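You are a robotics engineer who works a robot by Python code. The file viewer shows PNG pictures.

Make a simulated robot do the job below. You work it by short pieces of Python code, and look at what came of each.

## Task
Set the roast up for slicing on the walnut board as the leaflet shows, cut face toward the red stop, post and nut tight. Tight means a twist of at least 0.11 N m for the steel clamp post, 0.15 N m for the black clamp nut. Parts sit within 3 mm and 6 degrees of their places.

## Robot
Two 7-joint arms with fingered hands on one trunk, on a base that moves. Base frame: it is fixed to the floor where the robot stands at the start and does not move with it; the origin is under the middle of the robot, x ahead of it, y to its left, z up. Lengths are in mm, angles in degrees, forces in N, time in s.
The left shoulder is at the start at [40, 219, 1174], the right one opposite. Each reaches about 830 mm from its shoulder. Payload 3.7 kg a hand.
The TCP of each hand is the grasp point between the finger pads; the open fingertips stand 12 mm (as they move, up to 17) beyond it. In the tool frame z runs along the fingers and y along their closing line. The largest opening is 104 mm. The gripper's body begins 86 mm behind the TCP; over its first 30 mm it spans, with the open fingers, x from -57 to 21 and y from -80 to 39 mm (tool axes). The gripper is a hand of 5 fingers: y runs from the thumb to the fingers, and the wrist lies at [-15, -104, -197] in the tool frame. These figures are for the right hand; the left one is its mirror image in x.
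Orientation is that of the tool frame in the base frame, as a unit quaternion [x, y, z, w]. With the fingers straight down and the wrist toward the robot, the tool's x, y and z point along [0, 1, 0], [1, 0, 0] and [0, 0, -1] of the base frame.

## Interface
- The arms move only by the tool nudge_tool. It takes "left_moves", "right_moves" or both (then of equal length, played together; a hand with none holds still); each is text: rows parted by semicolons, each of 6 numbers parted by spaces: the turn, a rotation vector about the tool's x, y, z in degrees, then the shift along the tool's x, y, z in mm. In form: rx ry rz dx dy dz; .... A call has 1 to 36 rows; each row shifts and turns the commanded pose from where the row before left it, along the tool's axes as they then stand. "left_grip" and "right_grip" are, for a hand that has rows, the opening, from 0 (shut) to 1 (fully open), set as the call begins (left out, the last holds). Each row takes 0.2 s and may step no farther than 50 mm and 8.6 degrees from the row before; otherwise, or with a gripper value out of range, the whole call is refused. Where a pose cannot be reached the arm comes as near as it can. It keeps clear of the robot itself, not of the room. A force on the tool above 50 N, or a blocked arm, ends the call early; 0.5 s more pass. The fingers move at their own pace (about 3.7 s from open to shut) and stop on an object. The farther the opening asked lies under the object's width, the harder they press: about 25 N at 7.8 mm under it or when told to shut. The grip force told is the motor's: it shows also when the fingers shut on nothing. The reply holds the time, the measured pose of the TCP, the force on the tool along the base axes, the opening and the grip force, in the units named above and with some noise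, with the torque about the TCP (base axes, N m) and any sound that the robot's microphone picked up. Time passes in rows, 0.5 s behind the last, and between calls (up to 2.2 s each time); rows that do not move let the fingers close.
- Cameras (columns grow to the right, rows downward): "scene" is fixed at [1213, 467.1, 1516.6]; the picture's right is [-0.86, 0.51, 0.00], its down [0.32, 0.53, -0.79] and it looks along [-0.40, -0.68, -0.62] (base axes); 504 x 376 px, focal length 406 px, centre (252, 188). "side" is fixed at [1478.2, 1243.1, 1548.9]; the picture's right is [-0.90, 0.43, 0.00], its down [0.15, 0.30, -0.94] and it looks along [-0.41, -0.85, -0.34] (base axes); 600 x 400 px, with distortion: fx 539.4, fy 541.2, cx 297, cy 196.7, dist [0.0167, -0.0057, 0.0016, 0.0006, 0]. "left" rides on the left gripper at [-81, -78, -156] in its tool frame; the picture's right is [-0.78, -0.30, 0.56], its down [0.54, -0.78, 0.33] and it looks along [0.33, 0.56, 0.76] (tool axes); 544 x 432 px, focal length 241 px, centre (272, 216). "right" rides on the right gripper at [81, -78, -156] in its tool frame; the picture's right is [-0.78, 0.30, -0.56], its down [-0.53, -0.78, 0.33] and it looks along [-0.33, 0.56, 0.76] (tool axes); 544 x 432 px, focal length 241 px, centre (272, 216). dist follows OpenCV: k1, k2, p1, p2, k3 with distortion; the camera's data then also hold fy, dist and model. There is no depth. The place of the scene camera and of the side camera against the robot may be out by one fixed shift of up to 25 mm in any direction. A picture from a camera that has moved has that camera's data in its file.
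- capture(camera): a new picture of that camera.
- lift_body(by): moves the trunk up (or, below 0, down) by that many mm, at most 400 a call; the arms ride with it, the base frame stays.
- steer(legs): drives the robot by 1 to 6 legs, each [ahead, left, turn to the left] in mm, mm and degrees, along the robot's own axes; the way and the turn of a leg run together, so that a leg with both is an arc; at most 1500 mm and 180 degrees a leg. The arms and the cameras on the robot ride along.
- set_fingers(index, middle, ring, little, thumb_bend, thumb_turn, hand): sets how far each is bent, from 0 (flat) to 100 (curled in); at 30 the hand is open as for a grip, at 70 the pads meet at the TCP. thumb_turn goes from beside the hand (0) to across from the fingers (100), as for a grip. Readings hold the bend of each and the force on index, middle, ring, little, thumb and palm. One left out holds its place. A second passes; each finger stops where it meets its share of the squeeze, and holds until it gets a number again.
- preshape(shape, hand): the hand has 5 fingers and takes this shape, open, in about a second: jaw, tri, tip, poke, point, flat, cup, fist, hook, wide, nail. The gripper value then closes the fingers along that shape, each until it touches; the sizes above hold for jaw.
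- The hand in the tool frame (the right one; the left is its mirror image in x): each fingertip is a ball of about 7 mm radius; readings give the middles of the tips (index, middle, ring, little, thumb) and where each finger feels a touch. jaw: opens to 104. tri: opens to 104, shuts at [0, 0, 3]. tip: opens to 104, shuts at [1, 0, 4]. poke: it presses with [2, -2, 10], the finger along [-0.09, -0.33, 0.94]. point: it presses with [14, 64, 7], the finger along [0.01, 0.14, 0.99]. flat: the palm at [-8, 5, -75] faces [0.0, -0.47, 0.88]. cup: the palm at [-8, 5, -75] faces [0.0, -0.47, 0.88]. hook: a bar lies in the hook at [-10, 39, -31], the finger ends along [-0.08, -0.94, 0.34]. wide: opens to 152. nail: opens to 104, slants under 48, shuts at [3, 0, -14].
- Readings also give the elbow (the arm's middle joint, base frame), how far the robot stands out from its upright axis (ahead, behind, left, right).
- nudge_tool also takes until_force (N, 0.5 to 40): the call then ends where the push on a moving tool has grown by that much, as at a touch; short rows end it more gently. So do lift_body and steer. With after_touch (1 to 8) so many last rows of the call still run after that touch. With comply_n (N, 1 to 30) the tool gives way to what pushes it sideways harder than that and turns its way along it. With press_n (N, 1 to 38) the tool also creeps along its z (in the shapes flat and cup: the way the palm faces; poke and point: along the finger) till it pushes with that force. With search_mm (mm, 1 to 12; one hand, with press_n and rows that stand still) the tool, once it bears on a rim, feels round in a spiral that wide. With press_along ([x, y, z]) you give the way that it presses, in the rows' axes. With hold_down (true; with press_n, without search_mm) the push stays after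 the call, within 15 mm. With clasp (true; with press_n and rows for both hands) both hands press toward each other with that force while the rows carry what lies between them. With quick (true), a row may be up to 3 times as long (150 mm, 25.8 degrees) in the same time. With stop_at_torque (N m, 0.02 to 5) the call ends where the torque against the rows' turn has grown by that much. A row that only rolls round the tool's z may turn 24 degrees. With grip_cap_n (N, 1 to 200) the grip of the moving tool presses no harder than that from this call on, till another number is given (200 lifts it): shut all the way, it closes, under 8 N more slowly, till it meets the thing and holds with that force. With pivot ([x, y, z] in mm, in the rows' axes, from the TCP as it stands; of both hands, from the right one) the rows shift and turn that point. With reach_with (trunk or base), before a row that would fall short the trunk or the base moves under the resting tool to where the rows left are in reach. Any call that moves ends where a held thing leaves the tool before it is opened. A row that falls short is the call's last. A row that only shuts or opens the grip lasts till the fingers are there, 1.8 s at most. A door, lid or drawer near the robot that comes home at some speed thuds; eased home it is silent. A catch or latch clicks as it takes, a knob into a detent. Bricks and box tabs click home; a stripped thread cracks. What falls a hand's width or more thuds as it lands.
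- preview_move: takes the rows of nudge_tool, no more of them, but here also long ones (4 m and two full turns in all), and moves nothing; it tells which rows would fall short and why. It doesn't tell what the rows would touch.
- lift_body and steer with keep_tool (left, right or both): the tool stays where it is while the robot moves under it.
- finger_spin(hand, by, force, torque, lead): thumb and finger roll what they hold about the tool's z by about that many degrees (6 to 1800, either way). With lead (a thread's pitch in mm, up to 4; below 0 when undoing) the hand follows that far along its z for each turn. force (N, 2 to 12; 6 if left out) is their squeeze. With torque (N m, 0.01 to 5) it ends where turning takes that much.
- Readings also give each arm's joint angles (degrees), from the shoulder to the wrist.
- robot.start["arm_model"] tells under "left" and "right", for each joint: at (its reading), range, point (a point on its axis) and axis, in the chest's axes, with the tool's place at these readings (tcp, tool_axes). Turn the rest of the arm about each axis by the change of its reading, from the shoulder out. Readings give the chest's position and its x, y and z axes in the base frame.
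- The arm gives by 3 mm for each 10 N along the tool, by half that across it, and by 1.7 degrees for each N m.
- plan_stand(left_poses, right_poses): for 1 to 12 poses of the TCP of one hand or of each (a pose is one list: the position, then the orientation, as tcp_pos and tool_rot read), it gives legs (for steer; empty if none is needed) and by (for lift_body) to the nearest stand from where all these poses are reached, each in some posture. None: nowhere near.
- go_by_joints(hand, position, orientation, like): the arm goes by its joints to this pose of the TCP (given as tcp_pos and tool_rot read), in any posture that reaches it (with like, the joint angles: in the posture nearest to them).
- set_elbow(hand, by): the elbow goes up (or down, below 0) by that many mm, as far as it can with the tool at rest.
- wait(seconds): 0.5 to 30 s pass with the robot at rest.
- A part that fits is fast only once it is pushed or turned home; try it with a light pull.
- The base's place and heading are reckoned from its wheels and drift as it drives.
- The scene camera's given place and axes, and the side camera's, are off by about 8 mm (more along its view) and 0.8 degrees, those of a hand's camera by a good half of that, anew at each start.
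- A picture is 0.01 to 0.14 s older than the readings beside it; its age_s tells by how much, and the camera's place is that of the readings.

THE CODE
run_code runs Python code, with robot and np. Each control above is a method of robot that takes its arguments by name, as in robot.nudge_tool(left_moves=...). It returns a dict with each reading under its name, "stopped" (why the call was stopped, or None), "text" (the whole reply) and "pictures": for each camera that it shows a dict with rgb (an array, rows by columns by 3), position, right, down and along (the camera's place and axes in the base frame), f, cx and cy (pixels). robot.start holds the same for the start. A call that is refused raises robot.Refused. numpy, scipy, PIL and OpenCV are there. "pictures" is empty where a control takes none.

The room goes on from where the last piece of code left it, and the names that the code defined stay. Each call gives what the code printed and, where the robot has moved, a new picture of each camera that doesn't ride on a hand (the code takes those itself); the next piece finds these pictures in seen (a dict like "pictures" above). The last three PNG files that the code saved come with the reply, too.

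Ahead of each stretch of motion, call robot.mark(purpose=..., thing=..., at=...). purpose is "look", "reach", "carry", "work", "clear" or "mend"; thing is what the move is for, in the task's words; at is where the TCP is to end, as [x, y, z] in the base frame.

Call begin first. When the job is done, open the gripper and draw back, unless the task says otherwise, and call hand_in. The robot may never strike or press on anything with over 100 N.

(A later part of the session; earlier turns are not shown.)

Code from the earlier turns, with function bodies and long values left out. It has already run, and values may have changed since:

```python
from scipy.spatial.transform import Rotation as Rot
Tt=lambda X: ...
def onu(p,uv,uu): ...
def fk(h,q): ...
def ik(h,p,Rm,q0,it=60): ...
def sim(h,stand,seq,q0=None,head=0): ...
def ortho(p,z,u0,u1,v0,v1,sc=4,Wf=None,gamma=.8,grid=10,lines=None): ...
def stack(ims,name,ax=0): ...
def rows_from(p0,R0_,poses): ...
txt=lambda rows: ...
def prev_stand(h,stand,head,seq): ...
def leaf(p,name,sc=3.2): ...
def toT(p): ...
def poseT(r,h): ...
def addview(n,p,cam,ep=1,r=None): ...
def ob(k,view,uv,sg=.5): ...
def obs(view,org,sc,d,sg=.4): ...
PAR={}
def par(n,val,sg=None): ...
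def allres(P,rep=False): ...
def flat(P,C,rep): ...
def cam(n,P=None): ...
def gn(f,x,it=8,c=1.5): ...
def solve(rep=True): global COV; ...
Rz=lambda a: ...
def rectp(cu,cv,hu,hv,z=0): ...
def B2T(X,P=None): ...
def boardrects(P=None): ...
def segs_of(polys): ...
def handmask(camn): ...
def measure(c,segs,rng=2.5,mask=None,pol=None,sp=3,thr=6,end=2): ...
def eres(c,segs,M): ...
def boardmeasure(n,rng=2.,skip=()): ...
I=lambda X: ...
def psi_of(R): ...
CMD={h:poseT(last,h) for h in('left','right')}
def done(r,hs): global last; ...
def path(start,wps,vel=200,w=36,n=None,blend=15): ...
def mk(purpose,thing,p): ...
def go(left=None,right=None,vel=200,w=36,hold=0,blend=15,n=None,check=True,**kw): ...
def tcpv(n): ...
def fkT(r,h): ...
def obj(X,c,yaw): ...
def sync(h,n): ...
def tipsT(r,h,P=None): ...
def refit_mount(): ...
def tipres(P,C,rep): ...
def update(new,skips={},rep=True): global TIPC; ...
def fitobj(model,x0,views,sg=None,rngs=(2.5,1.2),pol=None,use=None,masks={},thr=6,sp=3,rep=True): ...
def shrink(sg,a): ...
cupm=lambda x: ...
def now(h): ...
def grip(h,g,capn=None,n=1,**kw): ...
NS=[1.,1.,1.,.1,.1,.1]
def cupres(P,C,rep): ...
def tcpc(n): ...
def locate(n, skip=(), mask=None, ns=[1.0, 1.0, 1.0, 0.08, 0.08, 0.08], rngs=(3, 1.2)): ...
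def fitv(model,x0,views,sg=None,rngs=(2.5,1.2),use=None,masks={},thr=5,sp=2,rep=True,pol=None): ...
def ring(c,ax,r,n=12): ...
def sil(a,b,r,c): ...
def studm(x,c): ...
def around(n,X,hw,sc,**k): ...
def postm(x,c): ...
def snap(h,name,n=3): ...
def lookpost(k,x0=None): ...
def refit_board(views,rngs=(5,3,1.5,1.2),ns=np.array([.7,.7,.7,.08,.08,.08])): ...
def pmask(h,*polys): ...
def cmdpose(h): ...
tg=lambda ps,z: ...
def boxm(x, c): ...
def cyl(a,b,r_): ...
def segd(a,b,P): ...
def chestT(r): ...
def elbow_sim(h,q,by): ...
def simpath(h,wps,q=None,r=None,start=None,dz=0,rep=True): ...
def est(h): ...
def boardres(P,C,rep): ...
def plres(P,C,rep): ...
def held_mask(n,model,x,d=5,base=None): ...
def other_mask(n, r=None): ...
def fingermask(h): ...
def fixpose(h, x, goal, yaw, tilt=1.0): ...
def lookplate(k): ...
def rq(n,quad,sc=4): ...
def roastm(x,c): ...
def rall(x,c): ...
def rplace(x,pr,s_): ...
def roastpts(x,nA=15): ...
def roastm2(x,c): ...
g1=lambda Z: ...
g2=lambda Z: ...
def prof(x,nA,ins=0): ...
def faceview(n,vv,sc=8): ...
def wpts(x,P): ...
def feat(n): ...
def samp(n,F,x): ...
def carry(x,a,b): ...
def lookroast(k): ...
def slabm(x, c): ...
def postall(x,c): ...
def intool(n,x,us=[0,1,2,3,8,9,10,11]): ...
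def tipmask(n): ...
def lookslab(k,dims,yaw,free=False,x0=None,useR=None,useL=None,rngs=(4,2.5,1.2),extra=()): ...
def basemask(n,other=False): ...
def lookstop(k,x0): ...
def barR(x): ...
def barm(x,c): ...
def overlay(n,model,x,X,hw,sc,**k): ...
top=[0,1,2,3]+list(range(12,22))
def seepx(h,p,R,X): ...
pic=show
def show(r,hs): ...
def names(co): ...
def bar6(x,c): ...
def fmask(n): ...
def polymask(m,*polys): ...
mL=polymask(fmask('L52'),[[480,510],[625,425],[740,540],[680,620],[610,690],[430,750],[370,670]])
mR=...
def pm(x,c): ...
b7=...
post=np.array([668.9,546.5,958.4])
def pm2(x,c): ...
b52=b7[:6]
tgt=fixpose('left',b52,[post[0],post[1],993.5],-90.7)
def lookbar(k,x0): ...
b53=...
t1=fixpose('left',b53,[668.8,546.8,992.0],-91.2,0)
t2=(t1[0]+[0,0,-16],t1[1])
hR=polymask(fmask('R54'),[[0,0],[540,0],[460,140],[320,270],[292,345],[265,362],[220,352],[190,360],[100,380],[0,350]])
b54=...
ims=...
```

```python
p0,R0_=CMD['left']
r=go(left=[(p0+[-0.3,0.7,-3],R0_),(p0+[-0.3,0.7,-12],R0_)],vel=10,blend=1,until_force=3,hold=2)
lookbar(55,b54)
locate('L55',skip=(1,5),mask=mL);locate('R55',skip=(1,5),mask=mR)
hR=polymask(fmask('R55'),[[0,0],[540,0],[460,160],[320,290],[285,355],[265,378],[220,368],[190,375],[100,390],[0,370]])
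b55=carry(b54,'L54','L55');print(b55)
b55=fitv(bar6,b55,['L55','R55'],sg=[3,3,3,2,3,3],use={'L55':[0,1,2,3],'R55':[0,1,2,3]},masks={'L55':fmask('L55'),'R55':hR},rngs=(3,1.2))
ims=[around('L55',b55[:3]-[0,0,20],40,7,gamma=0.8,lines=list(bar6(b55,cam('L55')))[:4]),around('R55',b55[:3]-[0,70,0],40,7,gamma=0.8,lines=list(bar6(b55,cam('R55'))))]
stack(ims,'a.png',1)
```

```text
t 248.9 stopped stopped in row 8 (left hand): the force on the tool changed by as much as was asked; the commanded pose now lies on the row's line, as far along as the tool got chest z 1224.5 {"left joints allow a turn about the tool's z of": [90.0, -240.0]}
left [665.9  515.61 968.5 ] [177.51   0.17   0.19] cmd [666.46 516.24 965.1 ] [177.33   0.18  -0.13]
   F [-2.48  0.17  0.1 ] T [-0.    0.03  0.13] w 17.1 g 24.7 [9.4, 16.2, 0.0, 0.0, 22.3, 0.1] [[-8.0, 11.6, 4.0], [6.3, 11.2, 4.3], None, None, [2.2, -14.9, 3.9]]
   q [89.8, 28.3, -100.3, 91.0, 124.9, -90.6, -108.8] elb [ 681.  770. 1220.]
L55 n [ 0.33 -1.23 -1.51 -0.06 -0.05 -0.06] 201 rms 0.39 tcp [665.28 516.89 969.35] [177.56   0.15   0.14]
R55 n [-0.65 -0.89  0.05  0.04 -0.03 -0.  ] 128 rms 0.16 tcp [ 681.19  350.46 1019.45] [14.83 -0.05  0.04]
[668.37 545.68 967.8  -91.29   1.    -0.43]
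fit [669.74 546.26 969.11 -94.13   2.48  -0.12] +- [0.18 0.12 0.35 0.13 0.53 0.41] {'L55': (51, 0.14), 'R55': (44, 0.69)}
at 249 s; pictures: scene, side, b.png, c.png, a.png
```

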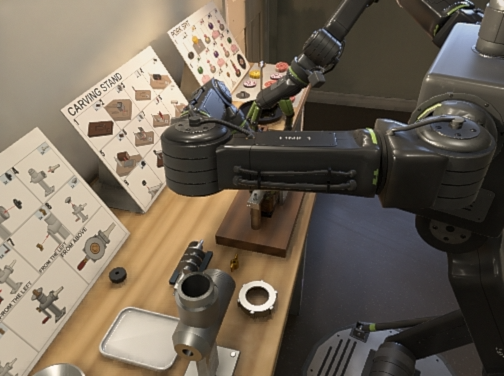

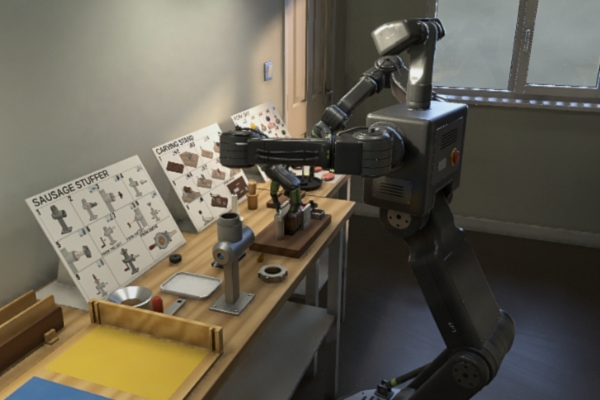

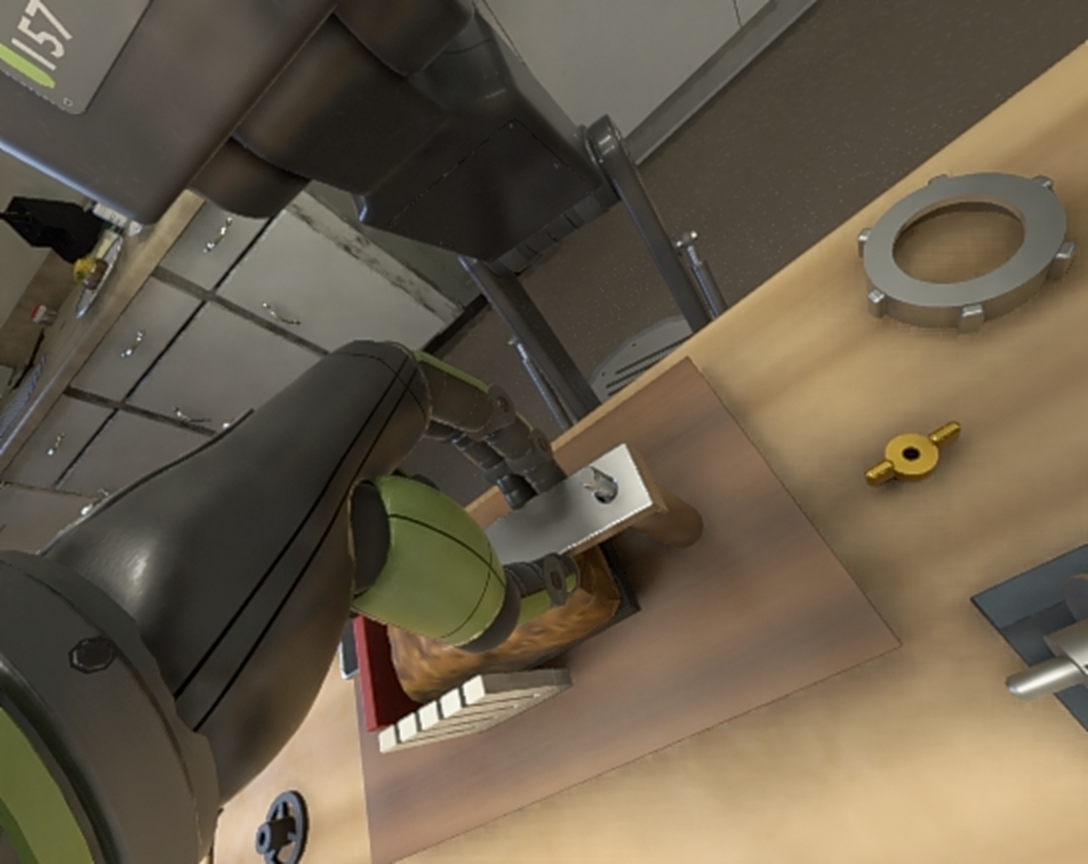

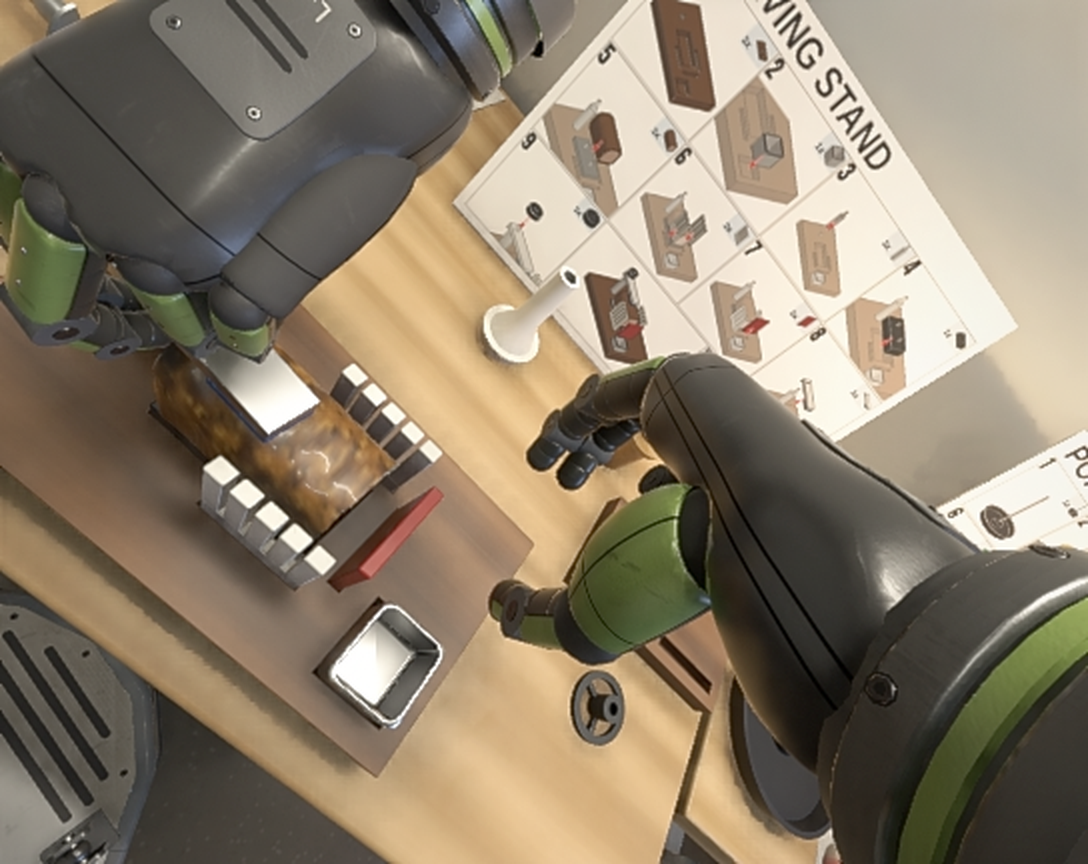

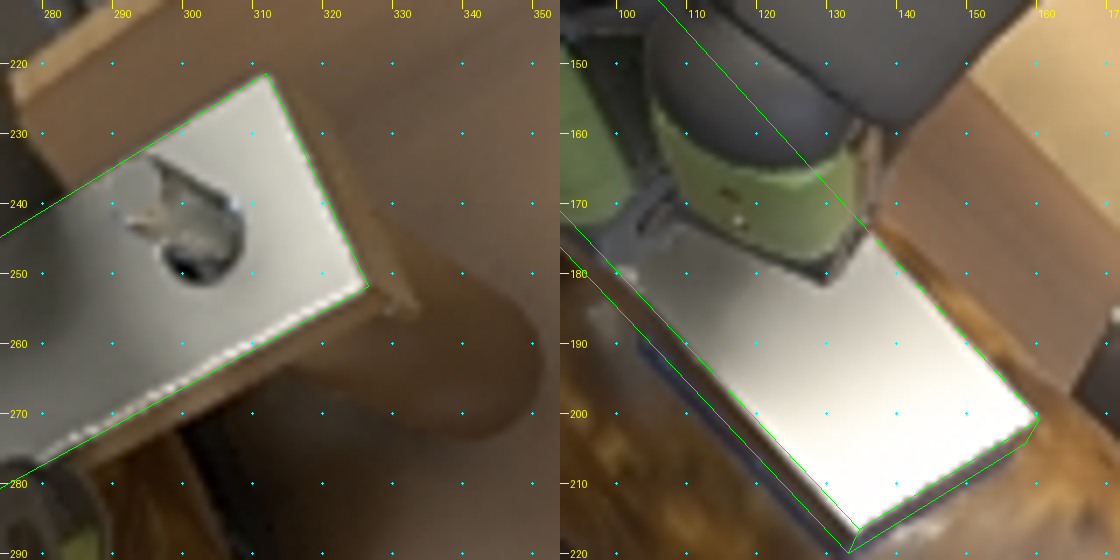

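```python
p0,R0_=CMD['left'];print(p0,psi_of(R0_))
Q_=Rot.from_euler('z',3.3,degrees=True)*Rot.from_rotvec(np.radians([-1.0,0,0]))
r=go(left=[(p0+[1.5,0.4,-2.0],Q_*R0_)],vel=5,w=6,hold=2,left_grip=0.0,grip_cap_n=10)
def fitbar(k,x0):
    L_,Rn='L%d'%k,'R%d'%k
    lookbar(k,x0)
    locate(L_,skip=(1,5),mask=mL);locate(Rn,skip=(1,5),mask=mR)
    x=fitv(bar6,x0,[L_,Rn],sg=[3,3,3,4,3,3],use={L_:[0,1,2,3],Rn:[0,1,2,3]},masks={L_:fmask(L_),Rn:hR},rngs=(5,2.5,1.2))
    ims=[around(L_,x[:3]-[0,0,20],40,7,gamma=0.8,lines=list(bar6(x,cam(L_)))[:4]),around(Rn,x[:3]-[0,70,0],40,7,gamma=0.8,lines=list(bar6(x,cam(Rn))))]
    stack(ims,'a.png',1);print('tip',x[:3]+barR(x)[:,0]*96);return x
b56=fitbar(56,np.array([669.3,546.4,966.6,-91,0,0]))
```

```text
[665.9  515.61 968.5 ] [177.51   0.17   0.19]
t 250.6 stopped None chest z 1224.5 {"left joints allow a turn about the tool's z of": [90.0, -240.0]}
left [669.22 515.74 967.5 ] [-179.4     0.26    1.47] cmd [667.4  516.01 966.5 ] [-179.19    0.22    1.19]
   F [-1.55 -0.63  4.19] T [ 0.01  0.01 -0.02] w 20.7 g 10.1 [3.9, 7.8, 0.0, 0.0, 9.9, 0.0] [[-7.6, 11.0, 4.5], [8.0, 10.9, 3.2], None, None, [2.3, -15.5, 2.3]]
   q [89.3, 29.9, -99.7, 91.7, 124.8, -88.7, -107.6] elb [ 680.  782. 1217.]
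L56 n [-0.8  -1.06 -0.35 -0.01 -0.05 -0.03] 206 rms 0.31 tcp [667.88 517.2  968.34] [-179.32    0.35    1.44]
R56 n [-0.7  -0.66  0.23  0.04 -0.02  0.  ] 129 rms 0.14 tcp [ 681.3   350.42 1019.23] [14.83 -0.05  0.03]
fit [669.91 546.49 967.71 -89.38   1.12  -0.61] +- [0.16 0.11 0.33 0.12 0.43 0.36] {'L56': (51, 0.09), 'R56': (46, 0.09)}
tip [670.96 450.52 965.83]
at 251 s; pictures: scene, side, b.png, c.png, a.png
```

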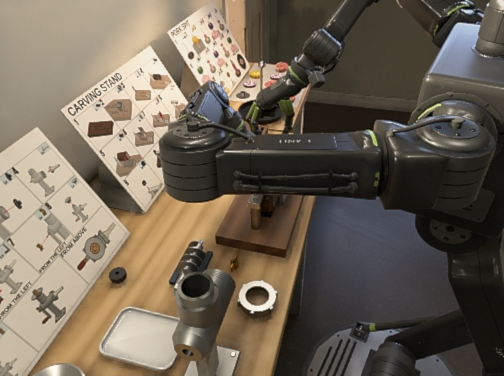

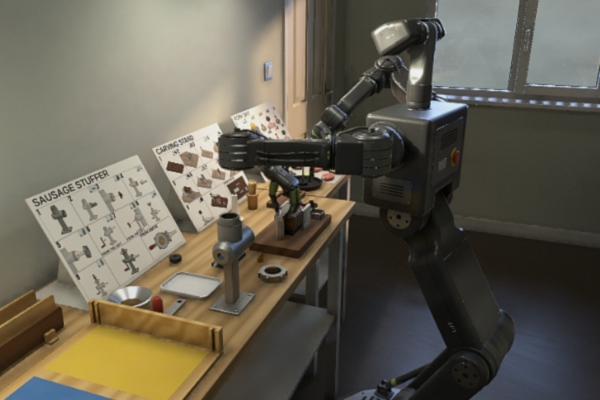

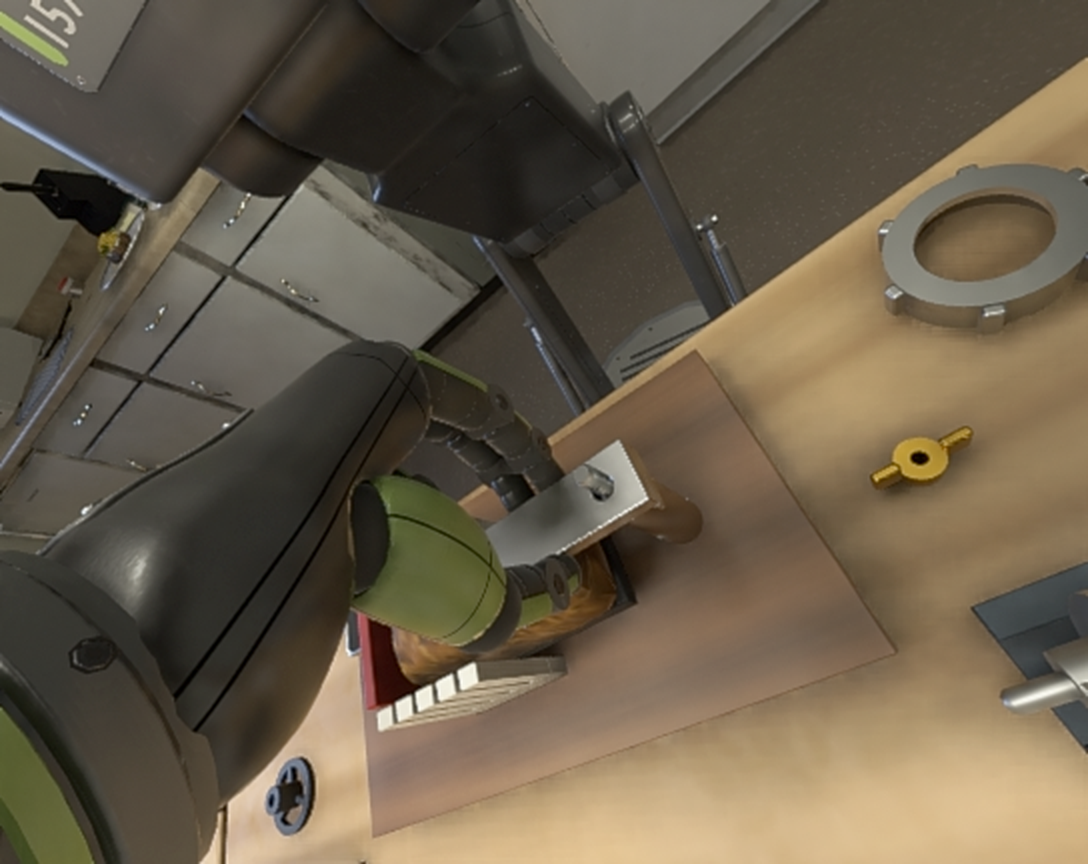

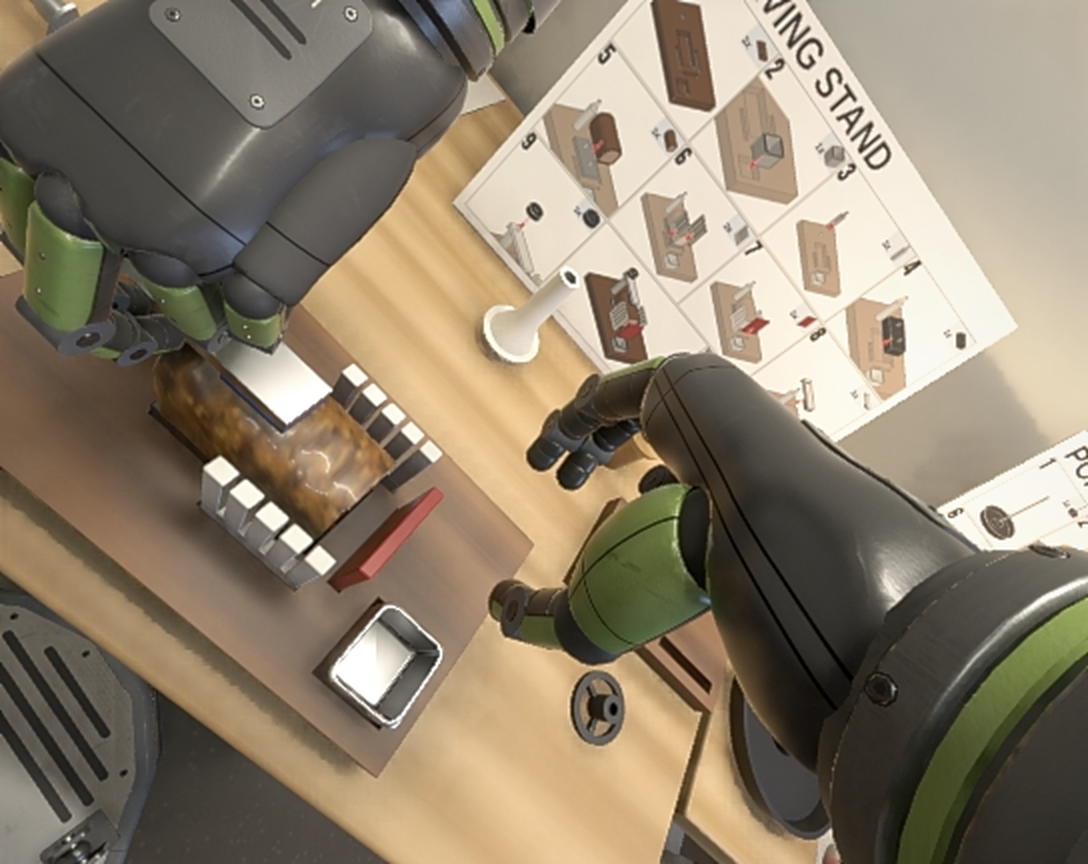

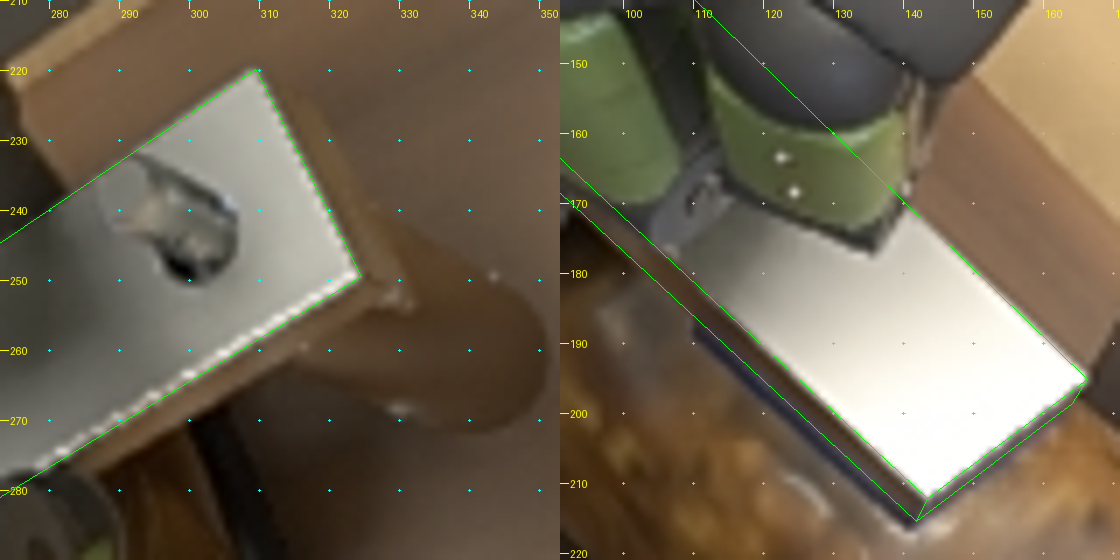

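```python
p0,R0_=CMD['left']
Q_=Rot.from_euler('z',-0.9,degrees=True)
r=go(left=[(p0+[-0.6,0,0.2],Q_*R0_)],vel=3,w=3,hold=2)
b57=fitbar(57,np.array([669.3,546.4,966.6,-90.5,0,0]))
```

```text
t 251.9 stopped None chest z 1224.5 {"left joints allow a turn about the tool's z of": [90.0, -240.0]}
left [668.93 515.73 967.6 ] [-179.91    0.42    1.41] cmd [666.8  516.01 966.7 ] [179.91   0.22   1.19]
   F [-0.3  -1.45  4.35] T [0.01 0.01 0.03] w 20.2 g 9.2 [3.8, 7.0, 0.0, 0.1, 10.6, 0.0] [[-9.1, 11.1, 4.6], [8.0, 10.4, 3.0], None, None, [0.9, -14.8, 3.0]]
   q [89.3, 30.0, -99.6, 92.0, 124.7, -88.8, -107.8] elb [ 680.  782. 1217.]
L57 n [-0.97 -0.26  0.21 -0.01 -0.04  0.03] 207 rms 0.29 tcp [667.5  517.23 968.53] [-179.72    0.45    1.5 ]
R57 n [-0.77 -0.61  0.34  0.05 -0.02 -0.01] 129 rms 0.17 tcp [ 681.34  350.19 1019.08] [14.85 -0.06  0.04]
fit [669.84 546.56 967.94 -89.38   1.38  -0.64] +- [0.16 0.11 0.33 0.12 0.44 0.36] {'L57': (48, 0.1), 'R57': (46, 0.08)}
tip [670.9  450.6  965.65]
at 252 s; pictures: scene, side, b.png, c.png, a.png
```

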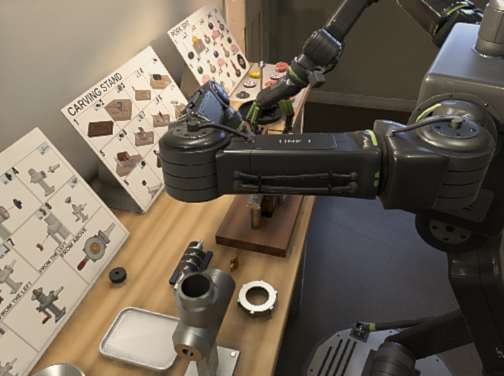

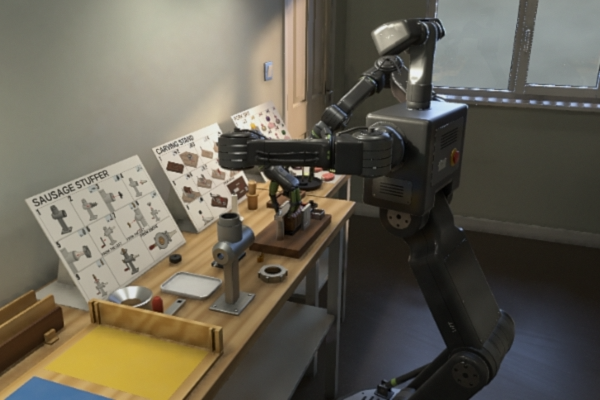

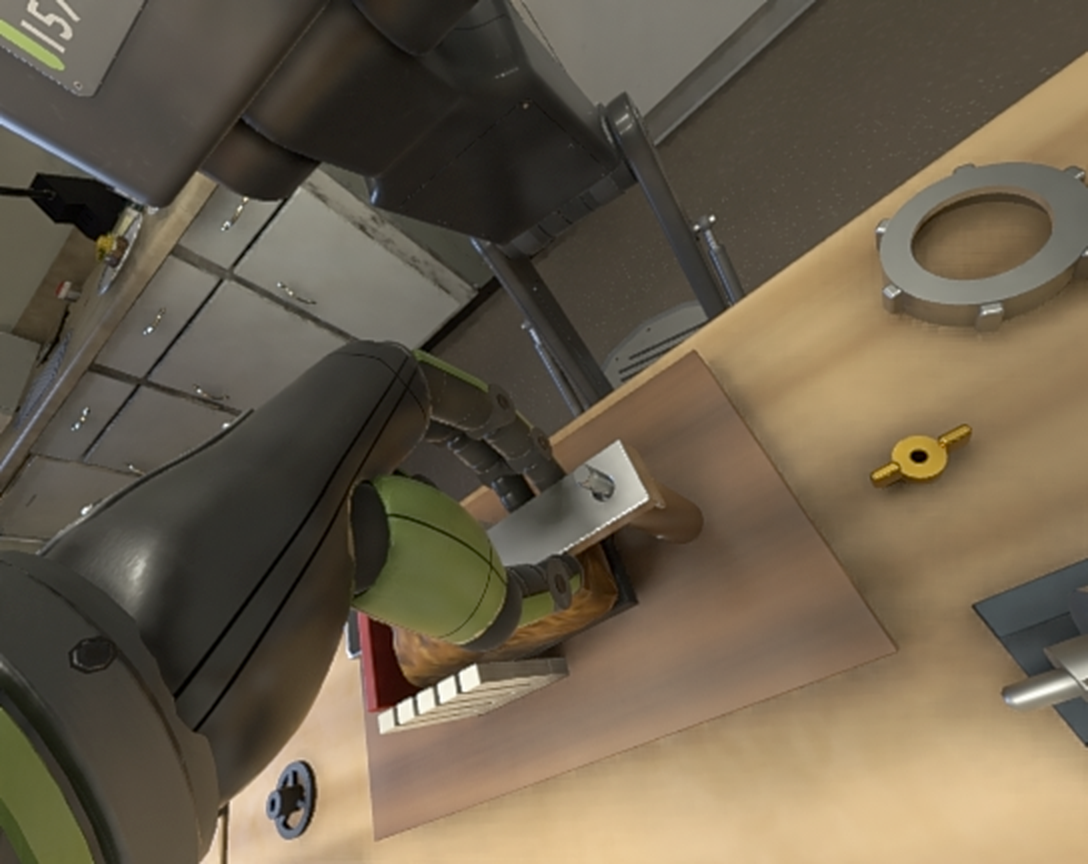

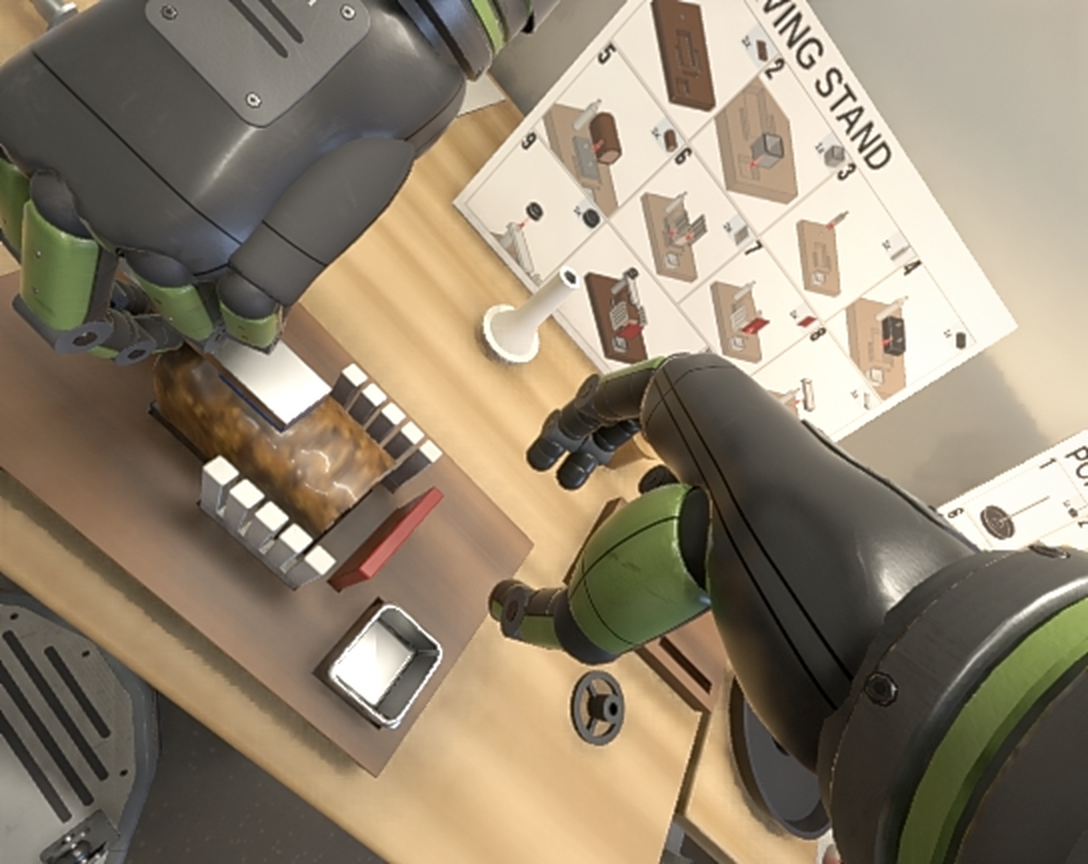

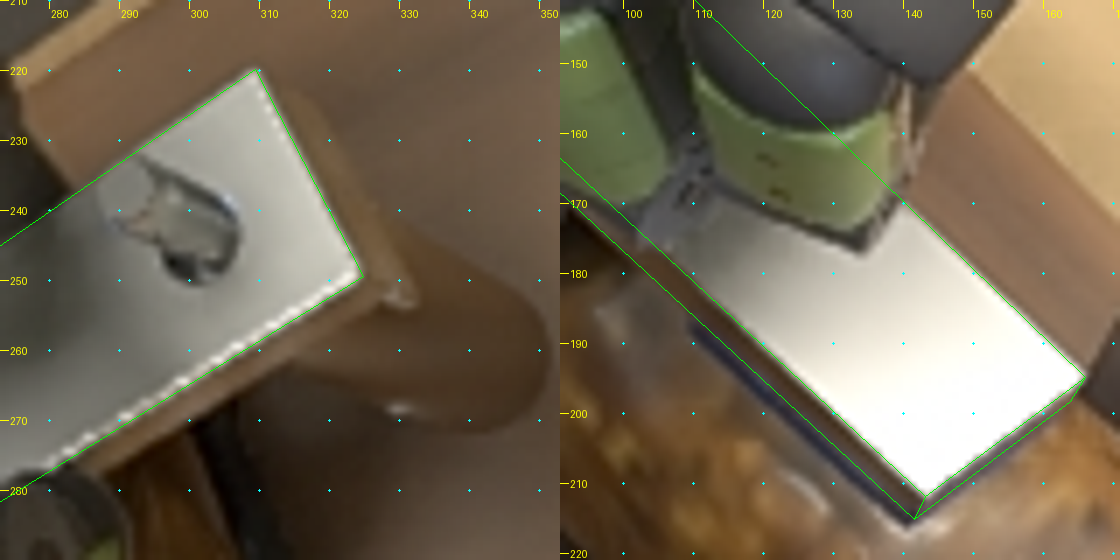

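```python
p0,R0_=CMD['left']
Q_=Rot.from_euler('z',-0.5,degrees=True)
r=go(left=[(p0+[-1.0,0,0.9],Q_*R0_)],vel=3,w=3,hold=2)
b58=fitbar(58,np.array([669.3,546.4,966.6,-90.5,0,0]))
```

```text
t 253.2 stopped None chest z 1224.6 {"left joints allow a turn about the tool's z of": [90.0, -240.0]}
left [668.64 516.44 968.  ] [179.62   0.53   1.45] cmd [665.8  516.01 967.6 ] [179.41   0.22   1.19]
   F [ 1.09 -1.44  2.63] T [ 0.   -0.03 -0.06] w 20.3 g 9.7 [3.3, 6.2, 0.0, 0.0, 10.5, 0.0] [[-9.1, 10.8, 4.3], [7.7, 11.7, 3.5], None, None, [0.2, -15.0, 2.9]]
   q [89.4, 30.0, -99.6, 92.3, 124.5, -88.9, -107.9] elb [ 679.  783. 1218.]
L58 n [-0.15 -1.29 -1.29 -0.02 -0.04  0.01] 207 rms 0.32 tcp [667.24 517.68 968.6 ] [179.82   0.41   1.59]
R58 n [-0.71 -0.59  0.37  0.05 -0.02 -0.01] 129 rms 0.17 tcp [ 681.48  350.38 1019.09] [14.85 -0.05  0.03]
fit [669.61 547.52 967.83 -89.14   1.39  -0.76] +- [0.16 0.11 0.33 0.12 0.43 0.36] {'L58': (50, 0.09), 'R58': (46, 0.09)}
tip [671.07 451.56 965.52]
at 253 s; pictures: scene, side, b.png, c.png, a.png
```

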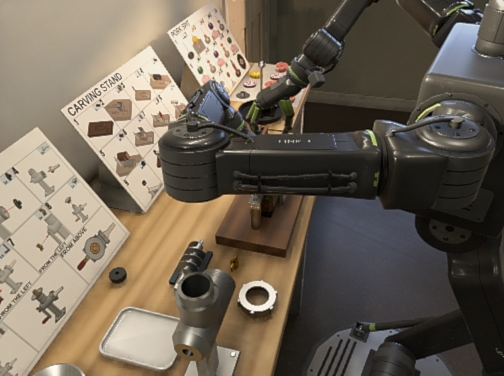

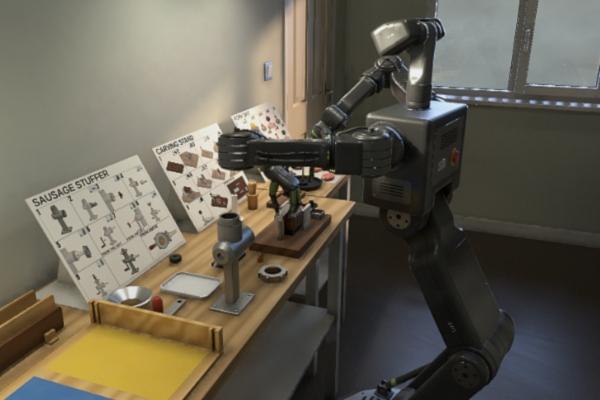

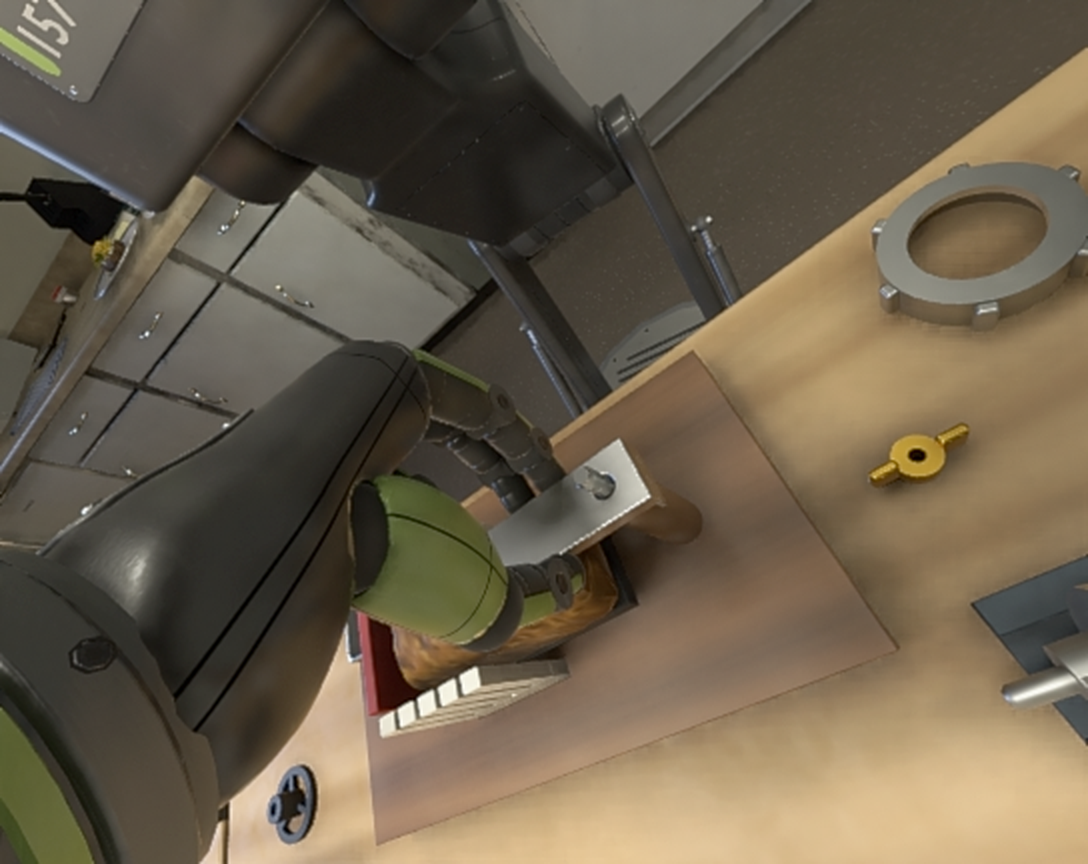

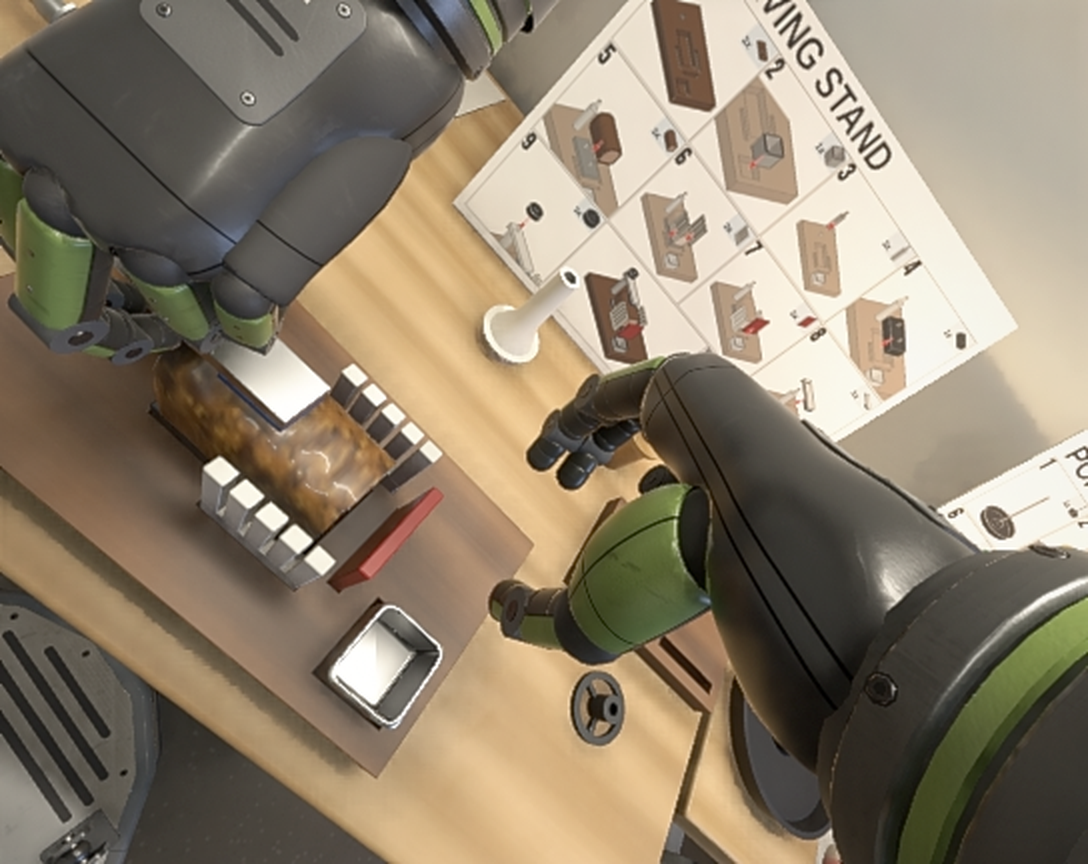

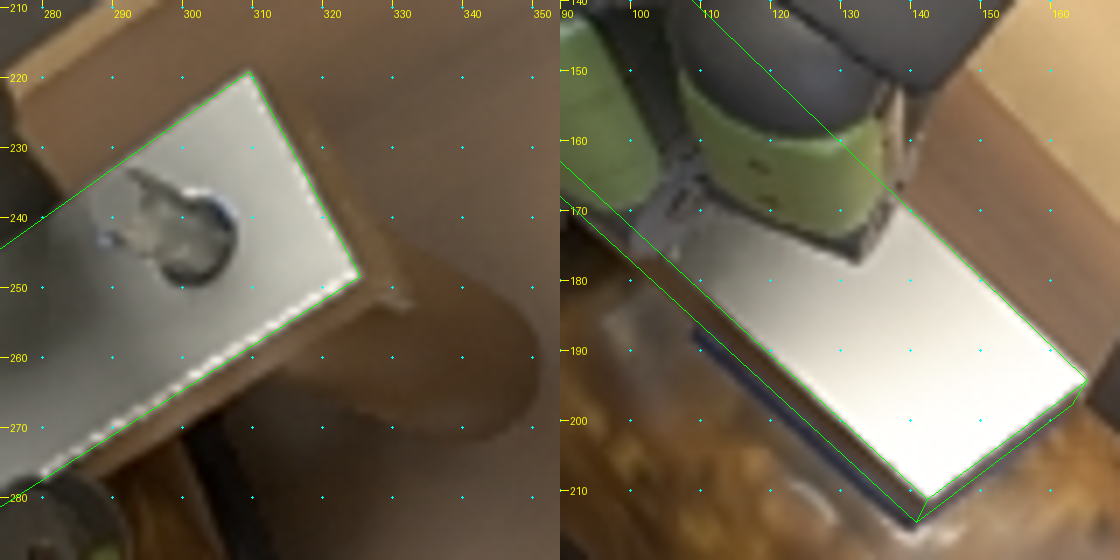

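```python
p0,R0_=CMD['left']
r=go(left=[(p0+[0,-0.3,1.7],Rot.from_rotvec(np.radians([-0.5,0,0]))*R0_)],vel=5,w=3,hold=2)
b59=fitbar(59,np.array([669.3,546.4,967.6,-90.5,0,0]))
```

```text
t 254.6 stopped None chest z 1224.6 {"left joints allow a turn about the tool's z of": [90.0, -240.0]}
left [666.51 516.96 968.8 ] [179.22   0.56   1.7 ] cmd [665.8  515.71 969.3 ] [179.41   0.22   1.69]
   F [ 0.34  0.12 -0.34] T [ 0.03 -0.04  0.03] w 20.2 g 9.8 [3.7, 5.9, 0.1, 0.0, 9.7, 0.1] [[-9.1, 11.2, 3.5], [7.4, 10.0, 2.7], None, None, [-0.6, -15.1, 3.5]]
   q [89.3, 30.1, -99.4, 92.4, 124.5, -89.1, -108.2] elb [ 679.  783. 1218.]
L59 n [ 0.1  -0.71 -1.27 -0.02 -0.03  0.01] 208 rms 0.33 tcp [666.46 517.96 969.4 ] [179.41   0.48   1.75]
R59 n [-0.71 -0.7   0.22  0.05 -0.02 -0.01] 129 rms 0.16 tcp [ 681.46  350.75 1019.24] [14.85 -0.04  0.02]
fit [668.23 548.36 968.59 -87.66   1.52  -0.83] +- [0.17 0.11 0.33 0.13 0.42 0.37] {'L59': (49, 0.1), 'R59': (44, 0.1)}
tip [672.16 452.47 966.1 ]
at 255 s; pictures: scene, side, b.png, c.png, a.png
```

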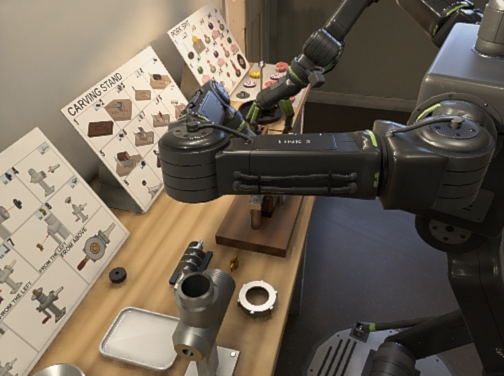

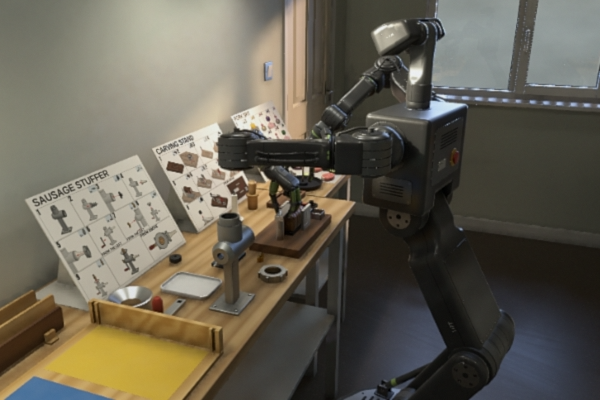

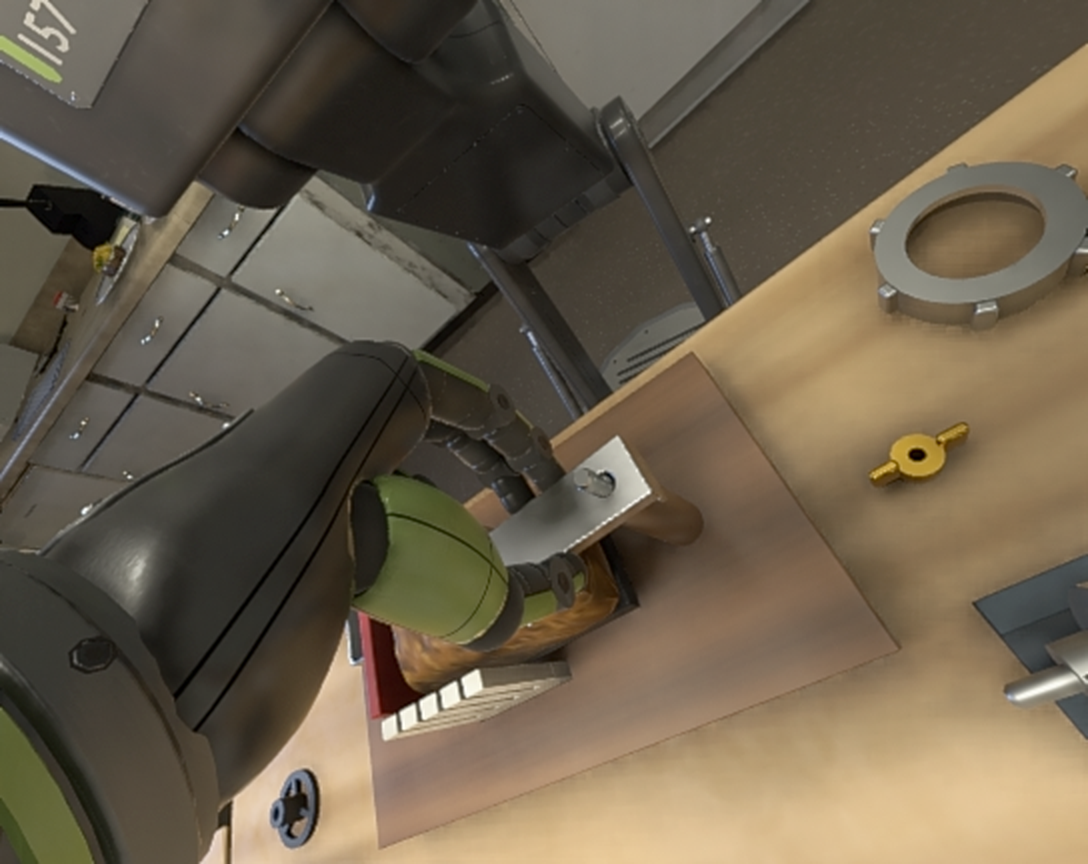

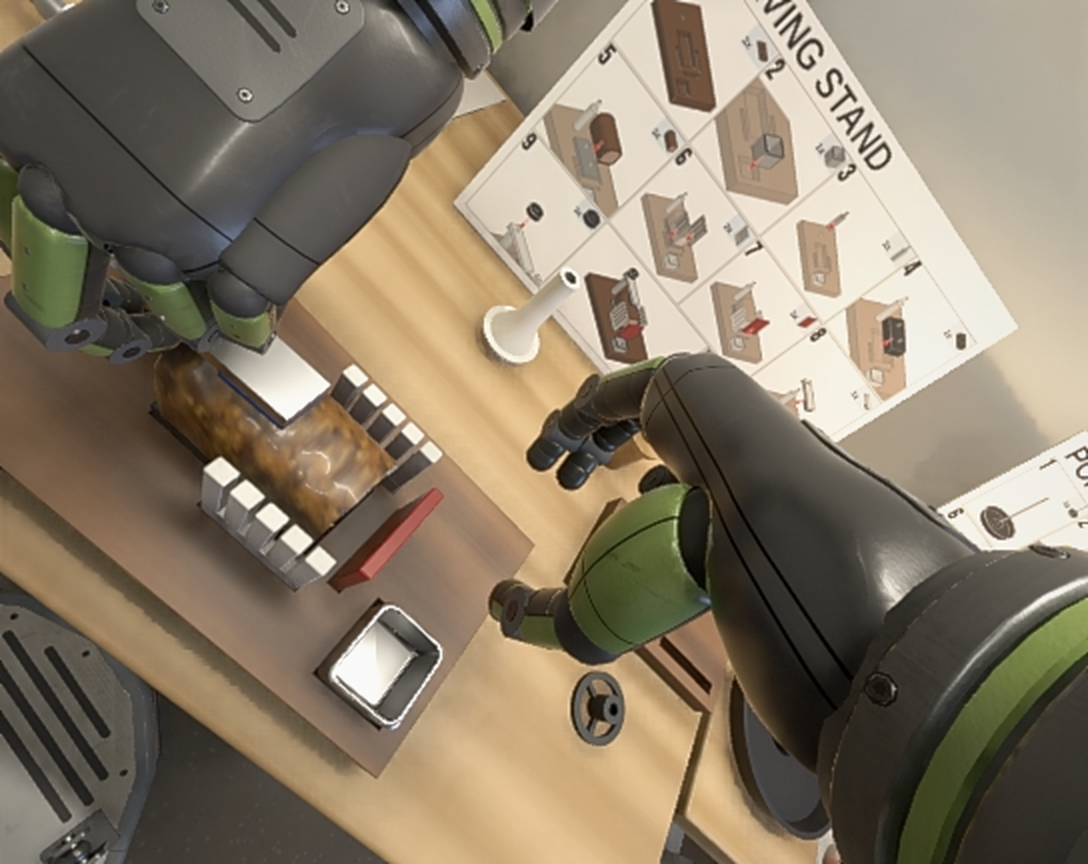

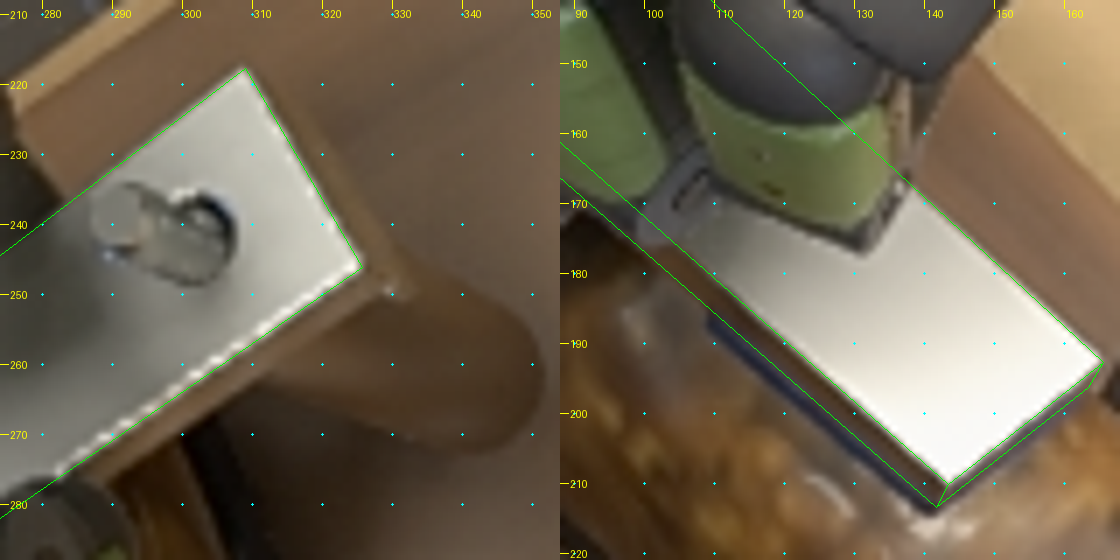

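```python
p0,R0_=CMD['left']
r=go(left=[(p0+[-1.4,-0.8,-0.1],Rot.from_euler('z',-2.2,degrees=True)*R0_)],vel=4,w=4,hold=2)
b60=fitbar(60,np.array([668.5,547.4,968,-90.5,0,0]))
```

```text
t 256.0 stopped None chest z 1224.6 {"left joints allow a turn about the tool's z of": [90.0, -240.0]}
left [665.18 516.02 969.5 ] [177.15   0.51   1.91] cmd [664.4  514.91 969.2 ] [177.21   0.22   1.69]
   F [ 0.69  0.47 -0.63] T [ 0.02 -0.01 -0.01] w 20.2 g 9.5 [3.1, 5.8, 0.0, 0.1, 10.0, 0.0] [[-8.9, 11.0, 3.5], [7.9, 10.1, 2.7], None, None, [-0.7, -15.1, 2.8]]
   q [89.3, 29.5, -99.2, 92.4, 124.3, -90.0, -109.4] elb [ 679.  782. 1218.]
L60 n [ 0.75 -1.95 -0.71 -0.04 -0.02 -0.06] 203 rms 0.38 tcp [665.18 517.12 970.01] [177.36   0.38   1.95]
R60 n [-0.71 -0.8   0.22  0.05 -0.02 -0.  ] 129 rms 0.17 tcp [ 681.69  350.73 1019.15] [14.84 -0.03  0.02]
fit [668.28 547.57 969.35 -90.07   1.73  -0.13] +- [0.18 0.11 0.32 0.12 0.44 0.38] {'L60': (50, 0.1), 'R60': (47, 0.08)}
tip [668.16 451.61 966.45]
at 256 s; pictures: scene, side, b.png, c.png, a.png
```

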